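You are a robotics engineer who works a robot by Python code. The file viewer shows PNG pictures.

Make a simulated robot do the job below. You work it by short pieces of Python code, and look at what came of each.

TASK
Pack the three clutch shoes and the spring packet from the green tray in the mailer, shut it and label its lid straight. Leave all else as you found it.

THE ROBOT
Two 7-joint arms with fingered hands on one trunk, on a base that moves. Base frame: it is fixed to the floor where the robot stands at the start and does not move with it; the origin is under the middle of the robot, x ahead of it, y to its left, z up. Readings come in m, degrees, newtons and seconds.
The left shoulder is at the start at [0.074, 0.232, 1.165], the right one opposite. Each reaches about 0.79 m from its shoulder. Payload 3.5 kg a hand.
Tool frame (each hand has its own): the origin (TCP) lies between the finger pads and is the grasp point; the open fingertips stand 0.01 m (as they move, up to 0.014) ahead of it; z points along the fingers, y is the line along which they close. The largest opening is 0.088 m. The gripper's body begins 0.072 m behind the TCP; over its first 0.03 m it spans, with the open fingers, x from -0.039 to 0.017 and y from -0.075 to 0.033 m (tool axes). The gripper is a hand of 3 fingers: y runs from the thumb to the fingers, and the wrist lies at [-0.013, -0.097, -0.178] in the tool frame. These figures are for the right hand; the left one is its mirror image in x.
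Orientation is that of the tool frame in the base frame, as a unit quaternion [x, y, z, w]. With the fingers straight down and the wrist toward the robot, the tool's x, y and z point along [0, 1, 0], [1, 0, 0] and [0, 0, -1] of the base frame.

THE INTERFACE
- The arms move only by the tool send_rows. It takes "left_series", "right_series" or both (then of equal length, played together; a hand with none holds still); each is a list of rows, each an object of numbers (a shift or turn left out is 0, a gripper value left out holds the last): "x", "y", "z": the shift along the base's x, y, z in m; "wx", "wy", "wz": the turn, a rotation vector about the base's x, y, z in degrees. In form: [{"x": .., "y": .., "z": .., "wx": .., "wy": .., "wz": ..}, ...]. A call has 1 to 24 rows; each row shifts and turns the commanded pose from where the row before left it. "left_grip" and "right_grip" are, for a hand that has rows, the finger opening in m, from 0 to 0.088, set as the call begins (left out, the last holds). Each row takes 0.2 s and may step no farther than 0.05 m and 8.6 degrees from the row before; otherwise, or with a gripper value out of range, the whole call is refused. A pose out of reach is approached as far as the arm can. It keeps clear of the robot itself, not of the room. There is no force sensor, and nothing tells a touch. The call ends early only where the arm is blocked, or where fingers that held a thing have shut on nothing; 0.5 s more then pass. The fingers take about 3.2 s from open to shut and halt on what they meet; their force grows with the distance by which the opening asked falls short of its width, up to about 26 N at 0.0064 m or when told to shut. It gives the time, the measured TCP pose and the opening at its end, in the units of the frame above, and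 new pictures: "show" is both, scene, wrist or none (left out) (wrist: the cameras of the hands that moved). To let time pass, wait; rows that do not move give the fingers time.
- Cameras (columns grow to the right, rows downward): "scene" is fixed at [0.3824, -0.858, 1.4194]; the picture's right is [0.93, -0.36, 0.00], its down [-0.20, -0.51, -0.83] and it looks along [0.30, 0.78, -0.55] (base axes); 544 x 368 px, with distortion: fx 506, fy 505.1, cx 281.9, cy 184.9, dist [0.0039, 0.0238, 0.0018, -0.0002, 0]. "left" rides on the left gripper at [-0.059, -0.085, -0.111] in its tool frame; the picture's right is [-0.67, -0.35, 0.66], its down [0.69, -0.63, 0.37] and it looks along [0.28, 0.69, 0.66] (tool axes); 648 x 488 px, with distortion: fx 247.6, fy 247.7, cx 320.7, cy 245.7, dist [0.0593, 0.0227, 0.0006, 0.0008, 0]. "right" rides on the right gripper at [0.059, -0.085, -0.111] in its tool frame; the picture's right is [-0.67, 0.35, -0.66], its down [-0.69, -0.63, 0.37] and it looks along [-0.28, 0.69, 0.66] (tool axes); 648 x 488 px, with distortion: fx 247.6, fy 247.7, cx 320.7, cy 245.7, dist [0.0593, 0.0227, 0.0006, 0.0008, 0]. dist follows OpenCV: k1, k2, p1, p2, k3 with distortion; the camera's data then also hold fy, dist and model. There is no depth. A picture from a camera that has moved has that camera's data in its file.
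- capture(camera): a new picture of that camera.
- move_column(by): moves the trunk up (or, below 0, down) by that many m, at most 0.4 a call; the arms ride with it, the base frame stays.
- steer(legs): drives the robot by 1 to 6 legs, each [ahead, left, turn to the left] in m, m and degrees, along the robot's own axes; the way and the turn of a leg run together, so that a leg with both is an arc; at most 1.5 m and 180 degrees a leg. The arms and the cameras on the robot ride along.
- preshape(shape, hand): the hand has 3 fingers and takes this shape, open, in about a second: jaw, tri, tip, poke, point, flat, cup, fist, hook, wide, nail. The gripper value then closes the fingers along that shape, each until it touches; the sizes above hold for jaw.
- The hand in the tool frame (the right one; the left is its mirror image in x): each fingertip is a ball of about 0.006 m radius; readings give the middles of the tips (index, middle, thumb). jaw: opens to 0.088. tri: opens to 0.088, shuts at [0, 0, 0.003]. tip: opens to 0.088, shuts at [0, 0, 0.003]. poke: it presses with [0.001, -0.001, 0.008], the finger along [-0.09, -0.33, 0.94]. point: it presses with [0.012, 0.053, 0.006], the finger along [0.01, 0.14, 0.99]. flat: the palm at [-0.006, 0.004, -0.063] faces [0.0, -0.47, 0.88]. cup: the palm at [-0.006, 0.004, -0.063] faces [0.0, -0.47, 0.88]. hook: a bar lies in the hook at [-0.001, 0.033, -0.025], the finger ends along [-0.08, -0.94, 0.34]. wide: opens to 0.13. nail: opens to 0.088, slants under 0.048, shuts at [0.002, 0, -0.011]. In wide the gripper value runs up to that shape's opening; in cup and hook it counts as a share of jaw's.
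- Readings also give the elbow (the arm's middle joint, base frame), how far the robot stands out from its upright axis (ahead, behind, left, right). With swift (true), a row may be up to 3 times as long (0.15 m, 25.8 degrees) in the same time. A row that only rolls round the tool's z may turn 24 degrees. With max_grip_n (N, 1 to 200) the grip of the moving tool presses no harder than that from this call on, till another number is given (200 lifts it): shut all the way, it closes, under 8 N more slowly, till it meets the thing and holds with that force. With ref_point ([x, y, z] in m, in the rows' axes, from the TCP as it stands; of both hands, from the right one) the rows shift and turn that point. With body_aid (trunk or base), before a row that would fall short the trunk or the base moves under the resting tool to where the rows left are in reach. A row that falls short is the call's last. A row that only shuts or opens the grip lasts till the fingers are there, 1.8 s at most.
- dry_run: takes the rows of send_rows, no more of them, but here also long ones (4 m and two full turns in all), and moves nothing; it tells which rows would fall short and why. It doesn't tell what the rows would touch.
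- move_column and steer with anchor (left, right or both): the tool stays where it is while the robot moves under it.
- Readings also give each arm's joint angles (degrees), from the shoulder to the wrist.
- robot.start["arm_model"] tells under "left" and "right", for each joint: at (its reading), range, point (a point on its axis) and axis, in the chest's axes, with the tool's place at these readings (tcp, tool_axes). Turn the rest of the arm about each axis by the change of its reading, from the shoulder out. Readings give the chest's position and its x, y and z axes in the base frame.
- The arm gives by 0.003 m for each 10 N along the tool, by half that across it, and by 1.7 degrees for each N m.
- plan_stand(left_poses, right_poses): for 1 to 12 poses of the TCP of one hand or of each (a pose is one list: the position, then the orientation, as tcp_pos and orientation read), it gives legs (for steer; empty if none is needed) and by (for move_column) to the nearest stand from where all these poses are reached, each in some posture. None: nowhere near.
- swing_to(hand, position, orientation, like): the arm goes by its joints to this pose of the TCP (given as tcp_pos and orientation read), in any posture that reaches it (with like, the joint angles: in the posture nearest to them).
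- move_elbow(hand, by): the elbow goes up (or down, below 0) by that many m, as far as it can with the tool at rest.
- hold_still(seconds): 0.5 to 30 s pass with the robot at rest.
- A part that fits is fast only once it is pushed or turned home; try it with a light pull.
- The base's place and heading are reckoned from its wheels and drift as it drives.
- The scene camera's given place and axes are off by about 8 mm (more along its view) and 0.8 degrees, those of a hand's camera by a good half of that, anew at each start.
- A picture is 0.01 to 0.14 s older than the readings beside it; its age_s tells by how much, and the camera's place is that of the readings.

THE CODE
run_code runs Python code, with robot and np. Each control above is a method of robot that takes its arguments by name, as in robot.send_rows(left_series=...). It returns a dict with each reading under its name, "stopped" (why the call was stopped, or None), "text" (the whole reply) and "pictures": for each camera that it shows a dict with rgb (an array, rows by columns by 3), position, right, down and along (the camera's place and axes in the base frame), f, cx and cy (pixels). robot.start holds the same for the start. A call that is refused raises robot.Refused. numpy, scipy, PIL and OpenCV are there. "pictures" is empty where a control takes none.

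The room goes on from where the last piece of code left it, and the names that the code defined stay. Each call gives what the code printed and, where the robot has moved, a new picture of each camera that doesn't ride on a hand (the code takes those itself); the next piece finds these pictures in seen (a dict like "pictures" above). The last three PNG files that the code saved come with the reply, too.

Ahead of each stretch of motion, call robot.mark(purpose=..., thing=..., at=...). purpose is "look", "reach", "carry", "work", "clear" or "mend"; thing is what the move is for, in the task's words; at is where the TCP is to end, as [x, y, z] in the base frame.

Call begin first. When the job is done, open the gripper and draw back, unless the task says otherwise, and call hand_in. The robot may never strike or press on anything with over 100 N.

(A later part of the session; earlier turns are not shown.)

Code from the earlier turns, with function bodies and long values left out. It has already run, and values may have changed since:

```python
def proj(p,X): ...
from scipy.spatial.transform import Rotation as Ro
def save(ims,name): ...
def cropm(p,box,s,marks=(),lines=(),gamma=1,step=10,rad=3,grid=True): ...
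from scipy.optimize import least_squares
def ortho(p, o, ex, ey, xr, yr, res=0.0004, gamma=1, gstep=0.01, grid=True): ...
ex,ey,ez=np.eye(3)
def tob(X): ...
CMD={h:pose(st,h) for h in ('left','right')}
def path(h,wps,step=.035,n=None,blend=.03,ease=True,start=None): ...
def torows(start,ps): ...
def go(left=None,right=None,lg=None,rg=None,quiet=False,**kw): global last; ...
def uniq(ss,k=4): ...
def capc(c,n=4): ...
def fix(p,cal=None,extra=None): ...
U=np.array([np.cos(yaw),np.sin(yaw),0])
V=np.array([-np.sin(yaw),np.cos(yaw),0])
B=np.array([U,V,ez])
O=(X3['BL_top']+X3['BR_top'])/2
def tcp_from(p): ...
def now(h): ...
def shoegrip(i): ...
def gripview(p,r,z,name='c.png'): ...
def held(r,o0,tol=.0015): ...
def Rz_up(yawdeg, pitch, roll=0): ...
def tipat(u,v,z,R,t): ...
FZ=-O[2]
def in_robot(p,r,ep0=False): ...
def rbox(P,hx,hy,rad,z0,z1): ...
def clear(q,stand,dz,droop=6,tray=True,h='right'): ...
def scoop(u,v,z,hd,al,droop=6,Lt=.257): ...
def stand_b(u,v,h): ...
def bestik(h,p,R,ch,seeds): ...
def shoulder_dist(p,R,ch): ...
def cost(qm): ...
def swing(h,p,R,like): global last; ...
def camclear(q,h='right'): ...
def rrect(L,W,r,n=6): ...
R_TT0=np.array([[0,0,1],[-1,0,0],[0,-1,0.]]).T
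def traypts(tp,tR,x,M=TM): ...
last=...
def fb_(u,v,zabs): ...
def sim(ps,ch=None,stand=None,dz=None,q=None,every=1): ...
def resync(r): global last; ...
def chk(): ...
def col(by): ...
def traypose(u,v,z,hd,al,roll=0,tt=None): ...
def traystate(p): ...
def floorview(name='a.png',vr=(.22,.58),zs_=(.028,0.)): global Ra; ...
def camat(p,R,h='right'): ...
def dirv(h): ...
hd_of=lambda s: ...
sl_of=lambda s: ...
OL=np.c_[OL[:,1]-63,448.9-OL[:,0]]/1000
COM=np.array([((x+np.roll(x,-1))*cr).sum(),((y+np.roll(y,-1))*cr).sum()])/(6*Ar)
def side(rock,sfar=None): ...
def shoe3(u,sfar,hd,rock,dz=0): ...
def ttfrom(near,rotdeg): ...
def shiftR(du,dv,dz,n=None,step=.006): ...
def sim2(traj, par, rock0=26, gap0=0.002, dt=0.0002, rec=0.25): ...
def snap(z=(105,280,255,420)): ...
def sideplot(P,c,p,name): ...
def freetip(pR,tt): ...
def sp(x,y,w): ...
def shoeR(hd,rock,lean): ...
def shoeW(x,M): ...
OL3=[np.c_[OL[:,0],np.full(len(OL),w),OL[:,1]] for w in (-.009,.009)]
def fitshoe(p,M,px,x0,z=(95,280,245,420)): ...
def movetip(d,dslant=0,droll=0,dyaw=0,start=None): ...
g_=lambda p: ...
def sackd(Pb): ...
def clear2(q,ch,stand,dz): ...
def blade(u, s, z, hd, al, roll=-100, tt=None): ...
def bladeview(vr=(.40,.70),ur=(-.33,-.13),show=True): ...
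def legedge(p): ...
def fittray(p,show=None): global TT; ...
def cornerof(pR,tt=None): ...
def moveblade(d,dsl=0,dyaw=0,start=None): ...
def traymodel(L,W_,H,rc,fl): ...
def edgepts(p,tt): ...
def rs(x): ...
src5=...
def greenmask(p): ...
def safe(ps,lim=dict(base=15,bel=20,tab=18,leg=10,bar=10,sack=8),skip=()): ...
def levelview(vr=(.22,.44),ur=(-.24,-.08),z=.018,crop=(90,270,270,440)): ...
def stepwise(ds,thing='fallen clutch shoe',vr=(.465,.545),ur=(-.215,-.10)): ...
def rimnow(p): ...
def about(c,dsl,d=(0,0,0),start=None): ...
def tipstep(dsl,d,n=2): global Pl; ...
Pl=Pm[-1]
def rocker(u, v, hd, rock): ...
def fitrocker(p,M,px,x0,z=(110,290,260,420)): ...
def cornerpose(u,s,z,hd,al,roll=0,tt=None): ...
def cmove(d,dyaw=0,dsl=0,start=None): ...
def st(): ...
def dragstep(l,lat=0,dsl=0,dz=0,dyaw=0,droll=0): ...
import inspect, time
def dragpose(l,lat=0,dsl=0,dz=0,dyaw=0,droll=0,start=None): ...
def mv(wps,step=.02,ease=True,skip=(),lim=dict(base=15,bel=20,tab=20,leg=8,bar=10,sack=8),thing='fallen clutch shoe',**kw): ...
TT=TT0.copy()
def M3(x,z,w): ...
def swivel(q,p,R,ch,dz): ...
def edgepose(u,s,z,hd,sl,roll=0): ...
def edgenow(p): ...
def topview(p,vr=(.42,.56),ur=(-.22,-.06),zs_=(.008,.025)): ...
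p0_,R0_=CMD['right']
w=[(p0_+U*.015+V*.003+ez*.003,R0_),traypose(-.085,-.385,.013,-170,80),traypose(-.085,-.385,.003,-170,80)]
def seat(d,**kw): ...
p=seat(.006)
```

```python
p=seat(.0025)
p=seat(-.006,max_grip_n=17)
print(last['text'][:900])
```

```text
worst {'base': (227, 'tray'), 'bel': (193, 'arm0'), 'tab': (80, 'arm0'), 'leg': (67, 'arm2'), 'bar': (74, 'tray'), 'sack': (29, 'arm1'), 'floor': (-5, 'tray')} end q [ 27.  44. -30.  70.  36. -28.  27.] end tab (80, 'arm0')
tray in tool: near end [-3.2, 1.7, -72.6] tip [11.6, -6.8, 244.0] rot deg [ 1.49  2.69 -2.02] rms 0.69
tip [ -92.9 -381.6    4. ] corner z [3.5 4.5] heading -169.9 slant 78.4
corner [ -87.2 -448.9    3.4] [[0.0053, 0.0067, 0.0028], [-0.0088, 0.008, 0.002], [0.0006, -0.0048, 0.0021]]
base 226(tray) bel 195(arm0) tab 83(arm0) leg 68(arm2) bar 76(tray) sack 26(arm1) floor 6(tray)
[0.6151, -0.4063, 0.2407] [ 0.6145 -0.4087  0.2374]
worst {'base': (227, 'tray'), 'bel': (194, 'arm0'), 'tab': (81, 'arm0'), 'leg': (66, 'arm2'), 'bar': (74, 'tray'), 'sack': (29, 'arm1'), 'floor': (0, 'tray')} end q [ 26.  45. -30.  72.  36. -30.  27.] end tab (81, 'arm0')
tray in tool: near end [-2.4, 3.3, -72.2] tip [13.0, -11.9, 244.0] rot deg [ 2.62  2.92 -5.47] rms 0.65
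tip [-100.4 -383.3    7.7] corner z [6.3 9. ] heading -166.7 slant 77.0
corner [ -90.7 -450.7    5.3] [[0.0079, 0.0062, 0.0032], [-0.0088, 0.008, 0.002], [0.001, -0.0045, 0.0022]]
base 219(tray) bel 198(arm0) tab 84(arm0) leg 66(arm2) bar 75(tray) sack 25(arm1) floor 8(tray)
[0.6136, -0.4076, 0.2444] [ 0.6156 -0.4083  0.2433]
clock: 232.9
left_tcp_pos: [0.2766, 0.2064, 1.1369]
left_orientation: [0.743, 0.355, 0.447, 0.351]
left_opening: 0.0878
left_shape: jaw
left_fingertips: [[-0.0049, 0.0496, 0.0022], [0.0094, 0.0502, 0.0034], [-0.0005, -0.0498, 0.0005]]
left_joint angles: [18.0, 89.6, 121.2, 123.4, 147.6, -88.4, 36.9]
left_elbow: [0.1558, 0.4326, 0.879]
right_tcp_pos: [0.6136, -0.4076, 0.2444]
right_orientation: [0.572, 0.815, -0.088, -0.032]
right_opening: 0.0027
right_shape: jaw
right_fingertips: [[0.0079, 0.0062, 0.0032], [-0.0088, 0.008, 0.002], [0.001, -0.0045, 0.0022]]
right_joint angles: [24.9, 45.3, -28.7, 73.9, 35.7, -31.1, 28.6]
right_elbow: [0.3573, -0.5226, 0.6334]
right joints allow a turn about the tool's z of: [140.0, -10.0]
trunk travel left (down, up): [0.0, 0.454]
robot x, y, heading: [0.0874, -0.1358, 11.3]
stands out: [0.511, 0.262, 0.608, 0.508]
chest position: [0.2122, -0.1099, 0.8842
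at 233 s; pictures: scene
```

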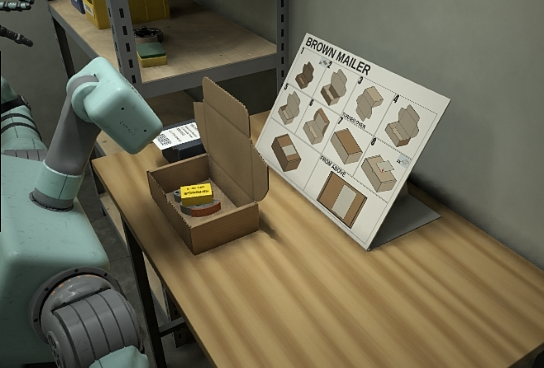

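```python
w=[traypose(-.105,-.378,.04,-163,74),traypose(-.16,-.36,.055,-135,52),traypose(-.183,-.385,.04,-100,40),traypose(-.183,-.41,.03,-90,38)]
ps=path('right',w,step=.035);print(len(ps));sim(ps)
print(robot.dry_run(right_series=torows(CMD['right'],ps[:24]))['text'])
```

```text
14
0 [-0.04 -0.37  0.26] [ 26.  46. -29.  78.  37. -37.  30.] 0.0 base 215(tray) bel 202(arm0) tab 81(arm0) leg 68(arm2) bar 81(tray) sack 33(arm1) floor 23(tray)
1 [-0.04 -0.35  0.27] [ 28.  47. -31.  81.  39. -45.  30.] 0.0 base 201(tray) bel 203(arm0) tab 76(arm0) leg 70(arm1) bar 91(tray) sack 42(arm1) floor 37(tray)
2 [-0.04 -0.33  0.27] [ 31.  46. -35.  81.  42. -50.  28.] 0.0 base 188(tray) bel 199(arm0) tab 68(arm0) leg 75(arm1) bar 102(tray) sack 51(arm0) floor 38(tray)
3 [-0.05 -0.31  0.26] [ 35.  44. -39.  79.  44. -56.  26.] 0.0 base 176(tray) bel 192(arm0) tab 61(arm0) leg 85(arm1) bar 113(tray) sack 61(arm0) floor 40(tray)
4 [-0.05 -0.29  0.25] [ 38.  41. -42.  77.  46. -61.  23.] 0.0 base 168(tray) bel 184(arm0) tab 54(arm0) leg 98(arm1) bar 122(tray) sack 73(arm0) floor 44(tray)
5 [-0.05 -0.27  0.25] [ 42.  38. -45.  74.  48. -66.  21.] 0.0 base 161(tray) bel 175(arm0) tab 48(arm0) leg 105(tray) bar 128(tray) sack 85(arm0) floor 49(tray)
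6 [-0.06 -0.25  0.24] [ 43.  35. -48.  72.  47. -69.  19.] 0.0 base 154(tray) bel 166(arm0) tab 46(arm0) leg 106(tray) bar 131(tray) sack 92(arm0) floor 51(tray)
7 [-0.08 -0.24  0.23] [ 43.  33. -51.  72.  45. -70.  17.] 0.0 base 144(tray) bel 159(arm0) tab 47(arm0) leg 104(tray) bar 132(tray) sack 91(arm0) floor 48(tray)
8 [-0.1  -0.23  0.22] [ 43.  32. -54.  71.  42. -71.  15.] 0.0 base 128(tray) bel 151(arm0) tab 49(arm0) leg 104(tray) bar 133(tray) sack 90(arm0) floor 45(tray)
9 [-0.11 -0.22  0.21] [ 43.  29. -57.  70.  39. -71.  13.] 0.0 base 108(tray) bel 132(h6) tab 51(arm0) leg 106(tray) bar 137(tray) sack 80(tray) floor 42(tray)
10 [-0.13 -0.21  0.2 ] [ 42.  27. -61.  69.  36. -72.  11.] 0.0 base 87(tray) bel 110(h6) tab 53(arm0) leg 111(tray) bar 141(tray) sack 75(tray) floor 40(tray)
11 [-0.15 -0.21  0.2 ] [ 42.  25. -64.  67.  33. -72.   9.] 0.0 base 62(tray) bel 90(h6) tab 55(arm0) leg 113(tray) bar 145(tray) sack 71(tray) floor 38(tray)
12 [-0.17 -0.21  0.18] [ 40.  25. -68.  66.  29. -70.   6.] 0.0 base 38(tray) bel 73(h6) tab 59(arm0) leg 109(tray) bar 145(tray) sack 67(tray) floor 32(tray)
13 [-0.18 -0.22  0.18] [ 40.  25. -69.  66.  27. -68.   5.] 0.0 base 29(tray) bel 67(h6) tab 62(arm0) leg 104(tray) bar 145(tray) sack 66(tray) floor 29(tray)
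every row is in reach
right fingertips at the last pose, as now bent (base frame): [[0.441, -0.28, 0.173], [0.457, -0.275, 0.174], [0.448, -0.285, 0.182]]
at 233 s; pictures: scene
```

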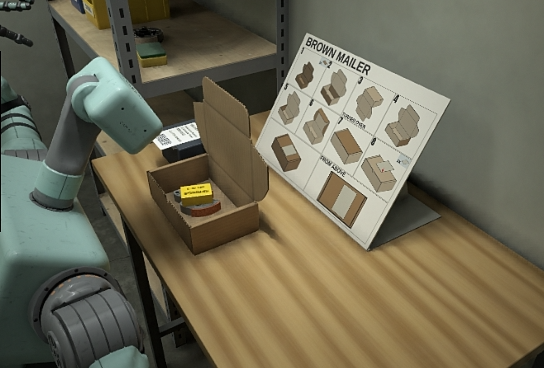

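```python
w=[traypose(-.105,-.378,.04,-163,74),traypose(-.16,-.36,.055,-135,52),traypose(-.18,-.385,.045,-100,40),traypose(-.179,-.41,.035,-90,37)]
mv(w,step=.035)
p=st();topview(p,vr=(.40,.56),ur=(-.24,-.09),zs_=(0,.025))
```

```text
worst {'base': (31, 'tray'), 'bel': (68, 'h6'), 'tab': (45, 'arm0'), 'leg': (68, 'arm2'), 'bar': (81, 'tray'), 'sack': (33, 'arm1'), 'floor': (23, 'tray')} end q [ 40.  24. -69.  65.  28. -70.   6.] end tab (60, 'arm0')
tray in tool: near end [-7.6, -2.2, -72.4] tip [25.2, 6.7, 242.7] rot deg [-0.91  6.09 13.35] rms 0.86
tip [-189.8 -394.7   21. ] corner z [35.   7.1] heading -104.8 slant 41.9
corner [-127.2 -416.2   38.9] [[0.0033, 0.0085, 0.0028], [-0.0088, 0.0054, 0.0004], [0.0015, -0.0044, 0.0019]]
base 31(tray) bel 66(h6) tab 60(arm0) leg 101(tray) bar 138(tray) sack 77(tray) floor 9(tray)
at 236 s; pictures: scene, a.png
```

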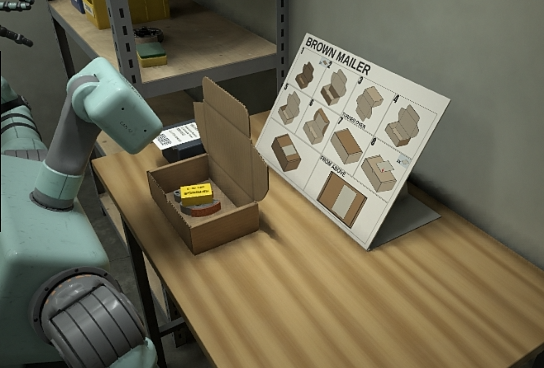

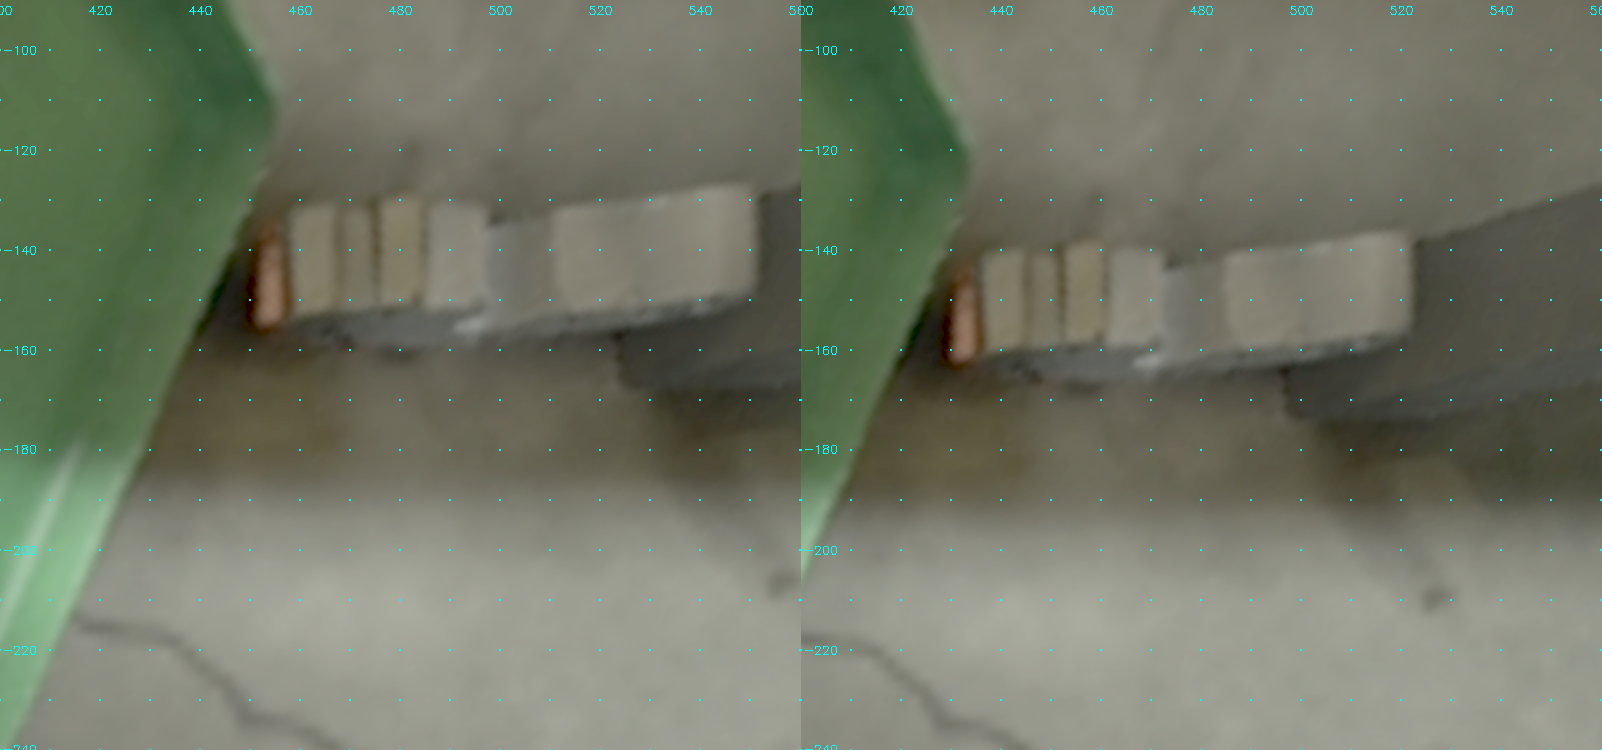

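```python
g=movetip([0,0,.003],0,-6,0)
ps=path('right',[g],n=3,ease=False);safe(ps);robot.mark(purpose='mend',thing='fallen clutch shoe',at=[float(x) for x in g[0]])
go(None,ps,quiet=True,max_grip_n=11);p=st()
```

```text
worst {'base': (34, 'tray'), 'bel': (71, 'h6'), 'tab': (56, 'arm0'), 'leg': (101, 'tray'), 'bar': (141, 'tray'), 'sack': (74, 'tray'), 'floor': (8, 'tray')} end q [ 41.  25. -70.  65.  33. -71.  -1.] end tab (56, 'arm0')
tray in tool: near end [-6.0, -0.7, -72.6] tip [20.4, 0.1, 243.3] rot deg [0.05 4.78 4.73] rms 1.11
tip [-184.3 -398.9   30. ] corner z [32.6 27.5] heading -93.8 slant 40.1
corner [-117.1 -407.7   36.2] [[0.0053, 0.0077, 0.0028], [-0.0087, 0.007, 0.0032], [0.0009, -0.0038, 0.0024]]
base 32(tray) bel 76(h6) tab 56(arm0) leg 110(tray) bar 145(tray) sack 68(tray) floor 29(tray)
at 237 s; pictures: scene
```

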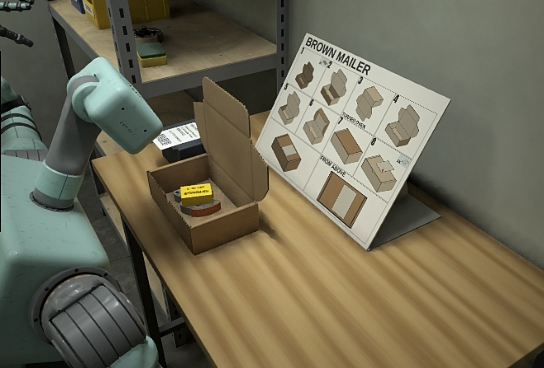

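```python
print(src5[:900])
import itertools
par=np.array(list(itertools.product((.25,.4,.6,.9),(.25,.5,.9),(.012,.014),(0,-.002))))
t0=time.time()
for sl in (32,38):
    gaps=[.08,.06,.05,.042,.036,.032,.028,.024,.02]
    traj=[(0,.085,0,sl)];t=0
    for g_ in gaps: t+=(traj[-1][1]-g_)/.025;traj.append((round(t,2),g_,0,sl))
    out,Fm=sim5(traj,par,flip=-1,rock0=-9,gap0=.002)
    print('slant',sl,time.time()-t0)
    for i in range(len(par)): print(par[i],' '.join('%4d/%3d/%d'%tuple(o[i]) for o in out[1:]),round(Fm[i],1))
```

```text
-6/-42/0   -6/-41/0   -6/-41/0   -6/-41/0   -6/-41/0   -6/-41/0   21/  7/8 60.3
[0.6   0.9   0.012 0.   ]   -6/-40/0   13/-19/5   20/ -2/9   21/  3/10   22/  7/11   21/ 11/11   24/ 16/12   27/ 20/14 26.9
[ 0.6    0.9    0.012 -0.002]   -6/-42/0   15/-20/5   23/ -4/9   25/  2/10   25/  6/10   26/ 10/11   26/ 14/12   29/ 19/13 26.7
[0.6   0.9   0.014 0.   ]   -6/-40/0   -6/-40/0   -6/-39/0   -6/-39/0   -6/-39/0   -6/-39/0   -6/-39/0   21/  8/8 60.3
[ 0.6    0.9    0.014 -0.002]   -6/-42/0   -6/-42/0   -6/-41/0   -6/-41/0   -6/-41/0   -6/-41/0   -6/-41/0   22/  6/7 60.3
[0.9   0.25  0.012 0.   ]  -29/-34/9  -42/-28/10  -54/-22/10  -61/-18/10  -65/-15/10  -70/-12/10  -75/ -8/10  -81/ -4/10 2.5
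[ 0.9    0.25   0.012 -0.002]  -29/-36/9  -42/-30/10  -54/-23/10  -61/-19/10  -65/-16/10  -70/-12/10  -75/ -9/10  -81/ -5/10 2.7
[0.9   0.25  0.014 0.   ]  -29/-35/9  -43/-29/10  -55/-22/10  -62/-18/10  -67/-15/11  -72/-12/11  -77/ -8/11  -83/ -5/11 2.9
[ 0.9    0.25   0.014 -0.002]  -29/-36/9  -43/-30/10  -55/-24/10  -62/-19/10  -67/-16/11  -72/-12/11  -77/ -9/11  -83/ -5/11 3.1
[0.9   0.5   0.012 0.   ]   -6/-40/0   -6/-40/0   -6/-39/0   -6/-39/0   -6/-39/0   -6/-39/0   -6/-39/0   -6/-39/0 64.1
[ 0.9    0.5    0.012 -0.002]   -6/-42/0   -6/-42/0   -6/-41/0   -6/-41/0   -6/-41/0   -6/-41/0   -6/-41/0   -6/-41/0 64.1
[0.9   0.5   0.014 0.   ]   -6/-40/0   -6/-40/0   -6/-39/0   -6/-39/0   -6/-39/0   -6/-39/0   -6/-39/0  -59/-13/0 60.3
[ 0.9    0.5    0.014 -0.002]   -6/-42/0   -6/-42/0   -6/-41/0   -6/-41/0   -6/-41/0   -6/-41/0   -6/-41/0  -66/-11/0 60.3
[0.9   0.9   0.012 0.   ]   -6/-40/0   -6/-40/0   -6/-39/0   -6/-39/0   -6/-39/0   -6/-39/0   -6/-39/0   -6/-39/0 64.1
[ 0.9    0.9    0.012 -0.002]   -6/-42/0   -6/-42/0   -6/-41/0   -6/-41/0   -6/-41/0   -6/-41/0   -6/-41/0   -6/-41/0 64.1
[0.9   0.9   0.014 0.   ]   -6/-40/0   -6/-40/0   -6/-39/0   -6/-39/0   -6/-39/0   -6/-39/0   -6/-39/0  -31/-12/0 60.3
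[ 0.9    0.9    0.014 -0.002]   -6/-42/0   -6/-42/0   -6/-41/0   -6/-41/0   -6/-41/0   -6/-41/0   -6/-41/0  -30/-14/0 60.3
slant 38 18.702056884765625
[0.25  0.25  0.012 0.   ]    3/-22/6    7/-11/9    5/ -3/10   11/  3/13   14/  8/15   17/ 12/17   20/ 16/19   23/ 20/20 0.7
[ 0.25   0.25   0.012 -0.002]   15/-22/3   21/-11/6   23/ -3/9   17/  2/10   20/  6/12   25/ 11/13   30/ 15/14   35/ 18/15 0.7
[0.25  0.25  0.014 0.   ]  -27/-35/0  -39/-31/0  -58/-24/0  -68/-20/0  -75/-17/0  -84/-13/0  -98/ -8/0 -124/  2/5 4.7
[ 0.25   0.25   0.014 -0.002]  -27/-37/0  -39/-33/0  -58/-25/0  -68/-21/0  -75/-17/0  -84/-13/0  -98/ -8/0 -126/  4/5 4.9
[0.25  0.5   0.012 0.   ]    2/-22/6    6/-11/9    8/ -3/10   12/  3/13   15/  8/15   18/ 12/16   21/ 16/18   24/ 20/20 0.7
[ 0.25   0.5    0.012 -0.002]    2/-24/6    6/-13/9    8/ -5/10   12/  1/13   15/  6/15   18/ 10/16   21/ 14/18   24/ 19/20 0.6
[0.25  0.5   0.014 0.   ]   -6/-40/0   -6/-40/0   -6/-39/0   -6/-39/0   -6/-39/0   -6/-39/0    1/-16/4   45/ 12/5 58.7
[ 0.25   0.5    0.014 -0.002]   -6/-42/0   -6/-42/0   -6/-41/0   -6/-41/0   -6/-41/0   -6/-41/0    2/-18/4   49/  9/4 58.7
[0.25  0.9   0.012 0.   ]    2/-22/6    6/-11/9    8/ -3/10   12/  3/13   15/  8/15   18/ 12/16   21/ 16/18   24/ 20/20 0.7
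[ 0.25   0.9    0.012 -0.002]    2/-24/6    6/-13/9    8/ -5/10   12/  1/13   15/  6/15   18/ 10/16   21/ 14/18   24/ 19/20 0.6
[0.25  0.9   0.014 0.   ]   -6/-40/0   -6/-40/0   -6/-39/0   -6/-39/0   -6/-39/0   -6/-39/0    2/-16/3   45/ 11/5 58.7
[ 0.25   0.9    0.014 -0.002]   -6/-42/0   -6/-42/0   -6/-41/0   -6/-41/0   -6/-41/0   -6/-41/0    3/-18/3   40/ 11/6 58.7
[0.4   0.25  0.012 0.   ]    2/-22/6    5/-11/9    0/ -4/12    4/  2/16    7/  7/18   10/ 11/20   13/ 15/22   16/ 20/23 1.1
[ 0.4    0.25   0.012 -0.002]    2/-24/6    6/-13/9    3/ -6/11    8/  1/14   10/  5/16   13/ 10/18   16/ 14/20   20/ 18/22 1.1
[0.4   0.25  0.014 0.   ]  -27/-35/0  -42/-30/0  -59/-24/0  -68/-20/0  -75/-17/0  -84/-13/0  -98/ -8/0 -123/  2/4 3.6
[ 0.4    0.25   0.014 -0.002]  -27/-37/0  -41/-32/0  -58/-25/0  -68/-21/0  -75/-17/0  -84/-13/0  -98/ -8/0 -124/  4/5 3.8
[0.4   0.5   0.012 0.   ]    2/-22/6    6/-11/9    8/ -3/10   12/  3/13   15/  8/15   18/ 12/17   21/ 16/18   24/ 20/20 1.1
[ 0.4    0.5    0.012 -0.002]    2/-24/6    6/-13/9    8/ -5/10   12/  1/13   15/  6/15   18/ 10/16   21/ 14/18   24/ 19/20 1.1
[0.4   0.5   0.014 0.   ]   -6/-40/0   -6/-40/0   -6/-39/0   -6/-39/0   -6/-39/0   -6/-39/0   -6/-39/0    8/  0/10 60.1
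[ 0.4    0.5    0.014 -0.002]   -6/-42/0   -6/-42/0   -6/-41/0   -6/-41/0   -6/-41/0   -6/-41/0   -6/-41/0   10/  0/10 60.1
[0.4   0.9   0.012 0.   ]    2/-22/6    6/-11/9    8/ -3/10   12/  3/13   15/  8/15   18/ 12/16   21/ 16/18   24/ 20/20 1.1
[ 0.4    0.9    0.012 -0.002]    2/-24/6    6/-13/9    8/ -5/10   12/  1/13   15/  6/15   18/ 10/16   21/ 14/18   24/ 19/20 1.1
[0.4   0.9   0.014 0.   ]   -6/-40/0   -6/-40/0   -6/-39/0   -6/-39/0   -6/-39/0   -6/-39/0   -6/-39/0   16/  5/10 60.1
[ 0.4    0.9    0.014 -0.002]   -6/-42/0   -6/-42/0   -6/-41/0   -6/-41/0   -6/-41/0   -6/-41/0   -6/-41/0   26/  7/9 60.1
[0.6   0.25  0.012 0.   ]  -25/-33/8  -36/-27/10  -36/-19/10  -41/-14/10  -47/-10/10  -52/ -7/10  -57/ -4/10  -62/ -2/10 2.9
[ 0.6    0.25   0.012 -0.002]  -24/-34/8  -36/-29/10  -36/-21/10  -41/-15/10  -47/-12/10  -52/ -9/10  -57/ -6/10  -62/ -3/10 3.0
[0.6   0.25  0.014 0.   ]  -28/-35/0  -43/-30/0  -59/-24/0  -68/-20/0  -75/-17/0  -84/-13/0  -95/ -8/1 -113/  0/4 2.8
[ 0.6    0.25   0.014 -0.002]  -28/-37/0  -43/-31/0  -59/-25/0  -68/-20/0  -75/-17/0  -84/-13/0  -94/ -8/1 -110/  0/4 3.0
[0.6   0.5   0.012 0.   ]    2/-23/6    6/-12/9    7/ -3/10   10/  3/13   14/  7/15   16/ 12/17   20/ 16/19   23/ 20/20 4.5
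[ 0.6    0.5    0.012 -0.002]    2/-25/6    6/-14/9    8/ -5/10   11/  1/13   14/  6/15   17/ 10/17   21/ 14/18   24/ 19/20 4.3
[0.6   0.5   0.014 0.   ]   -6/-40/0   -6/-40/0   -6/-40/0   -6/-39/0   -6/-39/0   -6/-39/0   -6/-39/0  -79/ -4/0 60.3
[ 0.6    0.5    0.014 -0.002]   -6/-42/0   -6/-42/0   -6/-41/0   -6/-41/0   -6/-41/0   -6/-41/0   -6/-41/0 -103/  9/5 60.3
[0.6   0.9   0.012 0.   ]    2/-23/6    6/-12/9    8/ -3/10   12/  3/13   15/  8/15   18/ 12/16   21/ 16/18   24/ 20/20 4.5
[ 0.6    0.9    0.012 -0.002]    2/-25/6    6/-14/9    8/ -5/10   12/  1/13   15/  6/15   18/ 10/16   21/ 14/18   24/ 19/20 4.3
[0.6   0.9   0.014 0.   ]   -6/-40/0   -6/-40/0   -6/-40/0   -6/-39/0   -6/-39/0   -6/-39/0   -6/-39/0  -24/-10/0 60.3
[ 0.6    0.9    0.014 -0.002]   -6/-42/0   -6/-42/0   -6/-41/0   -6/-41/0   -6/-41/0   -6/-41/0   -6/-41/0  -21/-11/0 60.3
[0.9   0.25  0.012 0.   ]  -28/-34/8  -42/-28/10  -53/-22/10  -60/-18/10  -65/-15/10  -70/-11/10  -75/ -8/10  -80/ -4/10 2.5
[ 0.9    0.25   0.012 -0.002]  -28/-36/8  -42/-30/10  -53/-23/10  -60/-19/10  -65/-15/10  -70/-12/10  -75/ -9/10  -80/ -5/10 2.7
[0.9   0.25  0.014 0.   ]  -29/-35/9  -43/-29/10  -54/-22/10  -62/-18/10  -66/-15/10  -71/-12/10  -76/ -8/11  -82/ -5/11 2.6
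[ 0.9    0.25   0.014 -0.002]  -29/-36/9  -43/-30/10  -54/-23/10  -62/-19/10  -66/-16/10  -71/-12/10  -76/ -9/11  -82/ -5/11 2.8
[0.9   0.5   0.012 0.   ]   -6/-40/0   -6/-39/0   -6/-39/0   -6/-39/0   -6/-39/0   -6/-39/0   -6/-38/0   -6/-38/0 63.7
[ 0.9    0.5    0.012 -0.002]   -6/-41/0   -6/-41/0   -6/-41/0   -6/-41/0   -6/-41/0   -6/-41/0   -6/-40/0   -6/-40/0 63.7
[0.9   0.5   0.014 0.   ]   -6/-40/0   -6/-40/0   -6/-40/0   -6/-39/0   -6/-39/0   -6/-39/0   -6/-39/0  -60/-13/0 60.3
[ 0.9    0.5    0.014 -0.002]   -6/-42/0   -6/-42/0   -6/-41/0   -6/-41/0   -6/-41/0   -6/-41/0   -6/-41/0  -64/-12/0 60.3
[0.9   0.9   0.012 0.   ]   -6/-40/0   -6/-39/0   -6/-39/0   -6/-39/0   -6/-39/0   -6/-39/0   -6/-38/0   -6/-38/0 63.7
[ 0.9    0.9    0.012 -0.002]   -6/-41/0   -6/-41/0   -6/-41/0   -6/-41/0   -6/-41/0   -6/-41/0   -6/-40/0   -6/-40/0 63.7
[0.9   0.9   0.014 0.   ]   -6/-40/0   -6/-40/0   -6/-40/0   -6/-39/0   -6/-39/0   -6/-39/0   -6/-39/0  -32/-12/0 60.3
[ 0.9    0.9    0.014 -0.002]   -6/-42/0   -6/-42/0   -6/-41/0   -6/-41/0   -6/-41/0   -6/-41/0   -6/-41/0  -31/-13/0 60.3
at 237 s; pictures: none, as the robot has not moved
```

```python
TTf=TT.copy()
def sv(p,name='a.png'):
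    save([ortho(fix(p),O+ez*(FZ+.018),-V,U,(.42,.56),(-.22,-.10),.0002,gamma=.55),ortho(fix(p),fb_(-.1605,0,0),-V,ez,(.42,.56),(-.02,.10),.0002,gamma=.55)],name)
    print('rim',((tob(rimnow(p))-[0,0,FZ])*1000).round(1),'give',((np.array(last['right_tcp_pos'])-CMD['right'][0])@B.T*1000).round(1))
w=[traypose(-.178,-.415,.012,-90,43),traypose(-.178,-.432,.004,-90,43)]
mv(w,step=.012,blend=.005)
p=st();sv(p)
```

```text
worst {'base': (36, 'tray'), 'bel': (83, 'h6'), 'tab': (54, 'arm0'), 'leg': (81, 'tray'), 'bar': (149, 'tray'), 'sack': (70, 'tray'), 'floor': (3, 'tray')} end q [ 41.  29. -71.  63.  35. -60. -12.] end tab (54, 'arm0')
tray in tool: near end [-5.9, -0.5, -73.3] tip [18.3, -0.5, 242.7] rot deg [0.08 4.37 2.09] rms 1.01
tip [-176.1 -430.7    6.2] corner z [4.6 7.9] heading -87.9 slant 42.8
corner [-107.7 -433.6    7.5] [[0.0044, 0.0081, 0.0027], [-0.0095, 0.0077, 0.0034], [0.0003, -0.0039, 0.0017]]
base 52(tray) bel 103(tray) tab 52(arm0) leg 81(tray) bar 147(tray) sack 70(tray) floor 7(tray)
rim [-175.6 -440.3   13.7] give [-2.   1.   1.1]
at 239 s; pictures: scene, a.png
```

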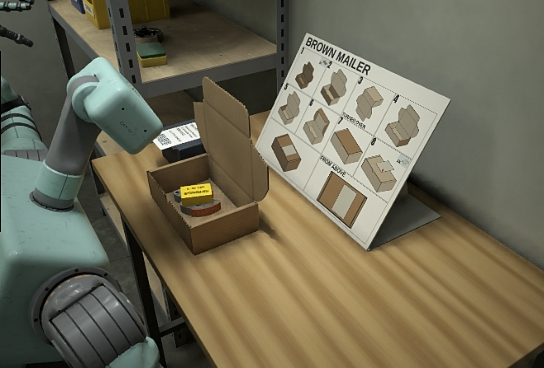

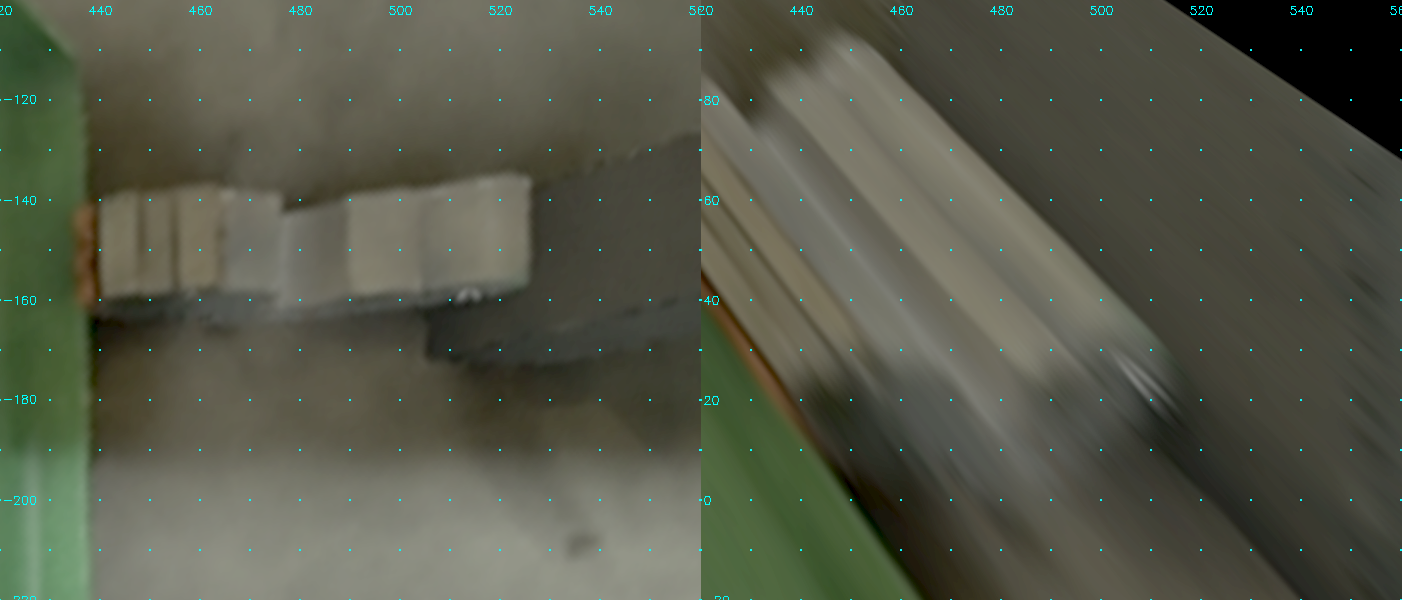

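```python
def sv(p,name='a.png'):
    f=fix(p);c=proj(f,np.array([fb_(-.152,-.485,.025)]))[0].astype(int)
    save([ortho(f,O+ez*(FZ+.018),-V,U,(.42,.56),(-.22,-.10),.0002,gamma=.55),cropm(p,(c[0]-40,c[1]-40,c[0]+40,c[1]+40),8,(),(),gamma=.55,step=10)],name)
    print('rim',((tob(rimnow(p))-[0,0,FZ])*1000).round(1),'give',((np.array(last['right_tcp_pos'])-CMD['right'][0])@B.T*1000).round(1))
def scoop(d,dsl=0,droll=0,dyaw=0,step=.005):
    global Pl
    mv([movetip(d,dsl,droll,dyaw)],step=step,ease=False,skip=[('leg','tray')]);Pl=capc('right',10);fittray(Pl);traystate(Pl);print(last['right_fingertips']);sv(Pl);return Pl
p=scoop([0,-.014,-.0015],0,1.5,-.7)
```

```text
worst {'base': (58, 'tray'), 'bel': (109, 'tray'), 'tab': (51, 'arm0'), 'leg': (67, 'tray'), 'bar': (141, 'tray'), 'sack': (70, 'tray'), 'floor': (1, 'tray')} end q [ 42.  31. -72.  63.  35. -58. -10.] end tab (53, 'arm0')
tray in tool: near end [-5.7, 0.2, -73.6] tip [17.4, -1.9, 242.6] rot deg [0.41 4.18 0.89] rms 0.98
tip [-175.8 -444.8    7.6] corner z [6.  9.1] heading -88.7 slant 42.7
[[0.0044, 0.0081, 0.0027], [-0.0095, 0.0077, 0.0034], [0.0003, -0.0039, 0.0017]]
rim [-175.4 -454.4   15. ] give [-1.2  0.7  3.4]
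at 240 s; pictures: scene, a.png
```

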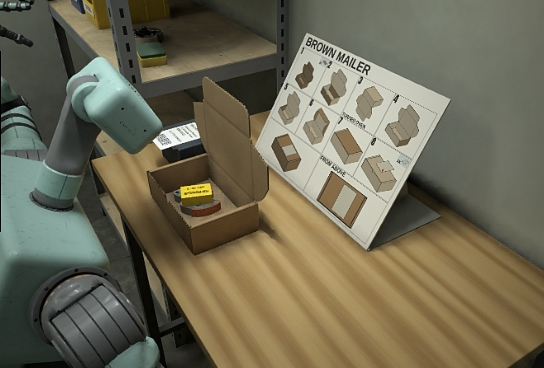

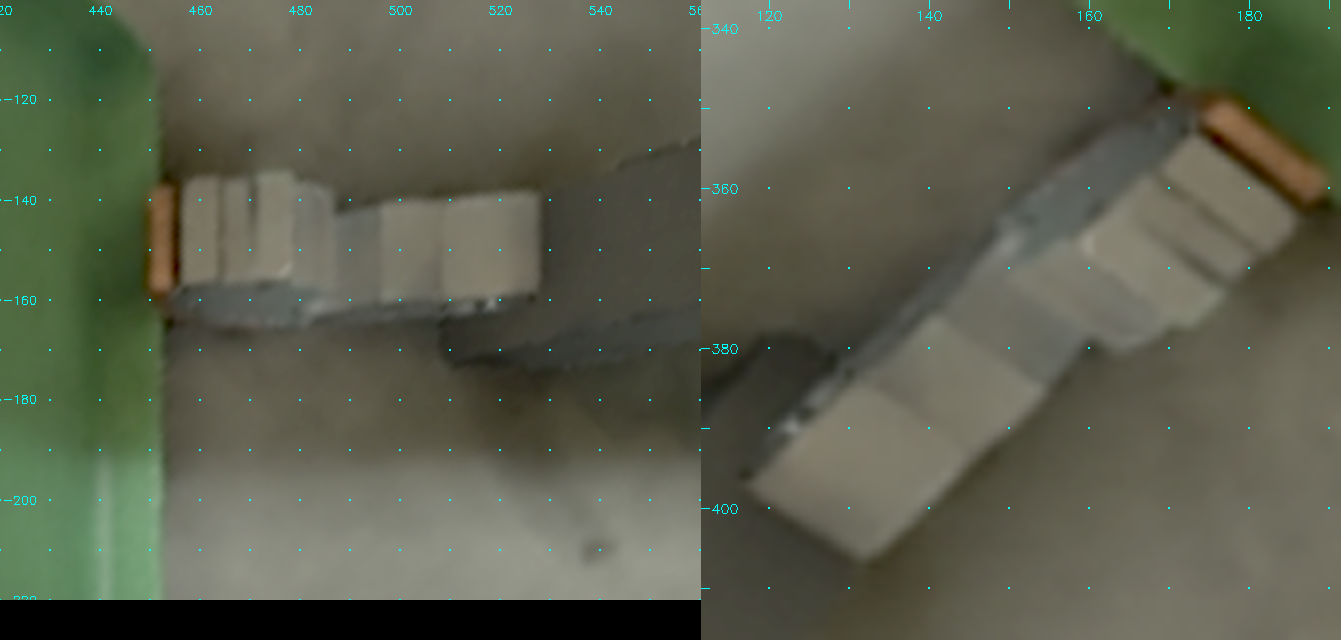

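```python
def fits(p,M,px,x0,wl=.3,show=True):
    f=fix(p);x0=np.array(x0,float)
    def rs(x):
        W=shoeW(x,OL3[0]);Wb=(W-O)@B.T
        return np.r_[(proj(f,shoeW(x,M))-px).ravel(),(x[5]-x0[5])*wl]
    s_=least_squares(rs,x0,x_scale=[.001]*3+[1]*3);x=s_.x
    Wb=(shoeW(x,np.c_[OL[:,0],0*OL[:,0],OL[:,1]])-O)@B.T;Wb[:,2]-=FZ;cm=tob(shoeW(x,np.array([[COM[0],0,COM[1]]]))[0])-[0,0,FZ]
    print('shoe',x.round(4).tolist(),'res',s_.fun.round(1));print('max s',round(-Wb[:,1].min()*1000,1),'min z',round(Wb[:,2].min()*1000,1),'com',(cm*1000).round(1))
    if show:
        c=proj(f,shoeW(x,np.array([[0,0,.02]])))[0].astype(int)
        save(cropm(p,(c[0]-50,c[1]-45,c[0]+50,c[1]+45),10,px,[proj(f,np.vstack([A_,A_[:1]])) for A_ in [shoeW(x,m) for m in OL3]],gamma=.55,step=10),'b.png')
    return x
M=np.array([M3(34.5,15.9,.009),M3(34.5,15.9,-.009),M3(20,28.9,.009),M3(20,28.9,-.009),M3(-14,25.9,.009),M3(-14,25.9,-.009),M3(-25.5,30.9,.009),M3(-25.5,30.9,-.009)])
px=np.array([[174,351.8],[187,362],[159,366.5],[172,377],[141,376],[154.5,385.5],[130,384.5],[144,393.5]])
xs=fits(p,M,px,rocker(-.152,-.485,90,-25))
```

```text
shoe [-0.1508, -0.4729, 0.0004, 89.3562, -22.0727, 0.2098] res [ 1.1 -0.1  0.3 -0.7 -0.7  0.8 -0.7 -0.2 -0.   0.3 -0.6 -0.2  0.8  0.1
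  0.  -0.1  0.1]
max s 525.0 min z -3.1 com [-150.8 -482.6   14.6]
at 240 s; pictures: b.png
```

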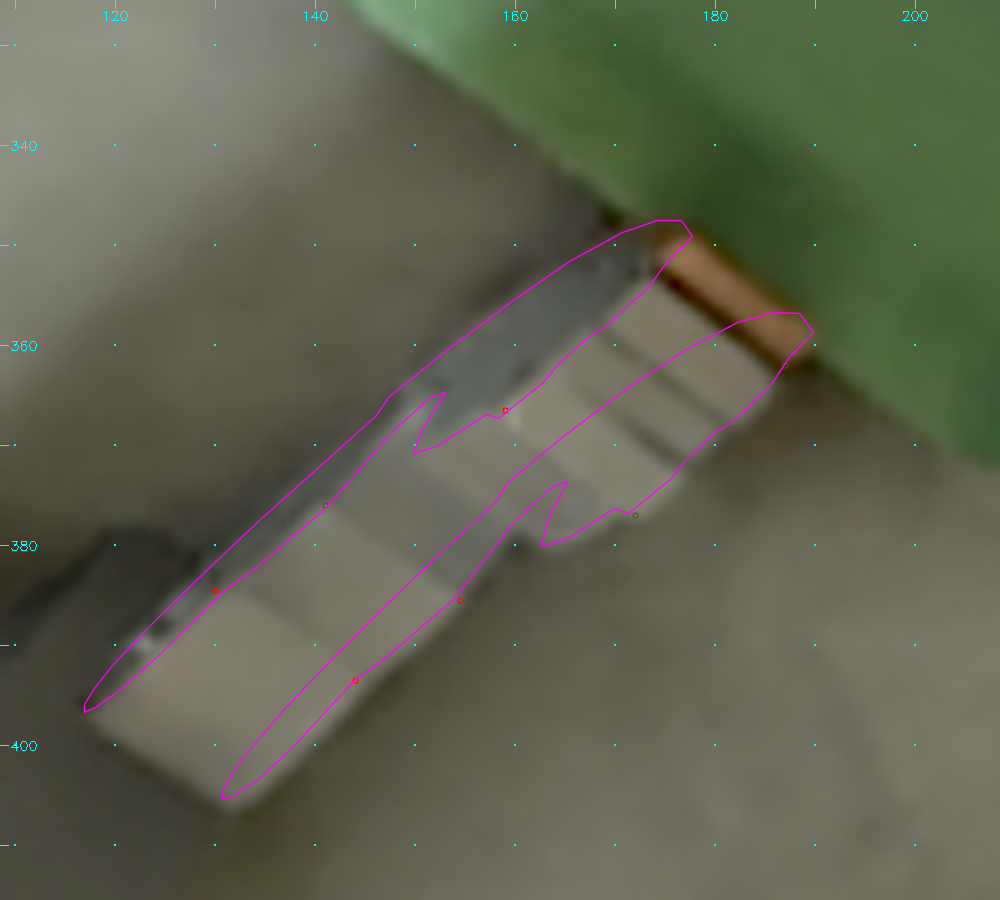

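```python
P_a=p
p=scoop([0,-.006,.001],-1,0,0,step=.006)
f=fix(p);c=proj(f,shoeW(xs,np.array([[0,0,.02]])))[0].astype(int)
save(cropm(p,(c[0]-50,c[1]-45,c[0]+50,c[1]+45),10,(),[proj(f,np.vstack([A_,A_[:1]])) for A_ in [shoeW(xs,m) for m in OL3]],gamma=.55,step=10),'b.png')
```

```text
worst {'base': (66, 'tray'), 'bel': (117, 'tray'), 'tab': (52, 'arm0'), 'leg': (61, 'tray'), 'bar': (137, 'tray'), 'sack': (69, 'tray'), 'floor': (3, 'tray')} end q [ 42.  31. -73.  62.  35. -58.  -9.] end tab (52, 'arm0')
tray in tool: near end [-5.8, -0.3, -74.0] tip [17.3, 0.0, 242.2] rot deg [-0.04  4.18  0.58] rms 0.9
tip [-175.2 -447.7    6.4] corner z [4.7 8. ] heading -88.4 slant 42.1
[[0.0044, 0.0081, 0.0027], [-0.0095, 0.0077, 0.0034], [0.0003, -0.0039, 0.0017]]
rim [-174.7 -457.3   13.9] give [-1.6  2.6  1.8]
at 240 s; pictures: scene, a.png, b.png
```

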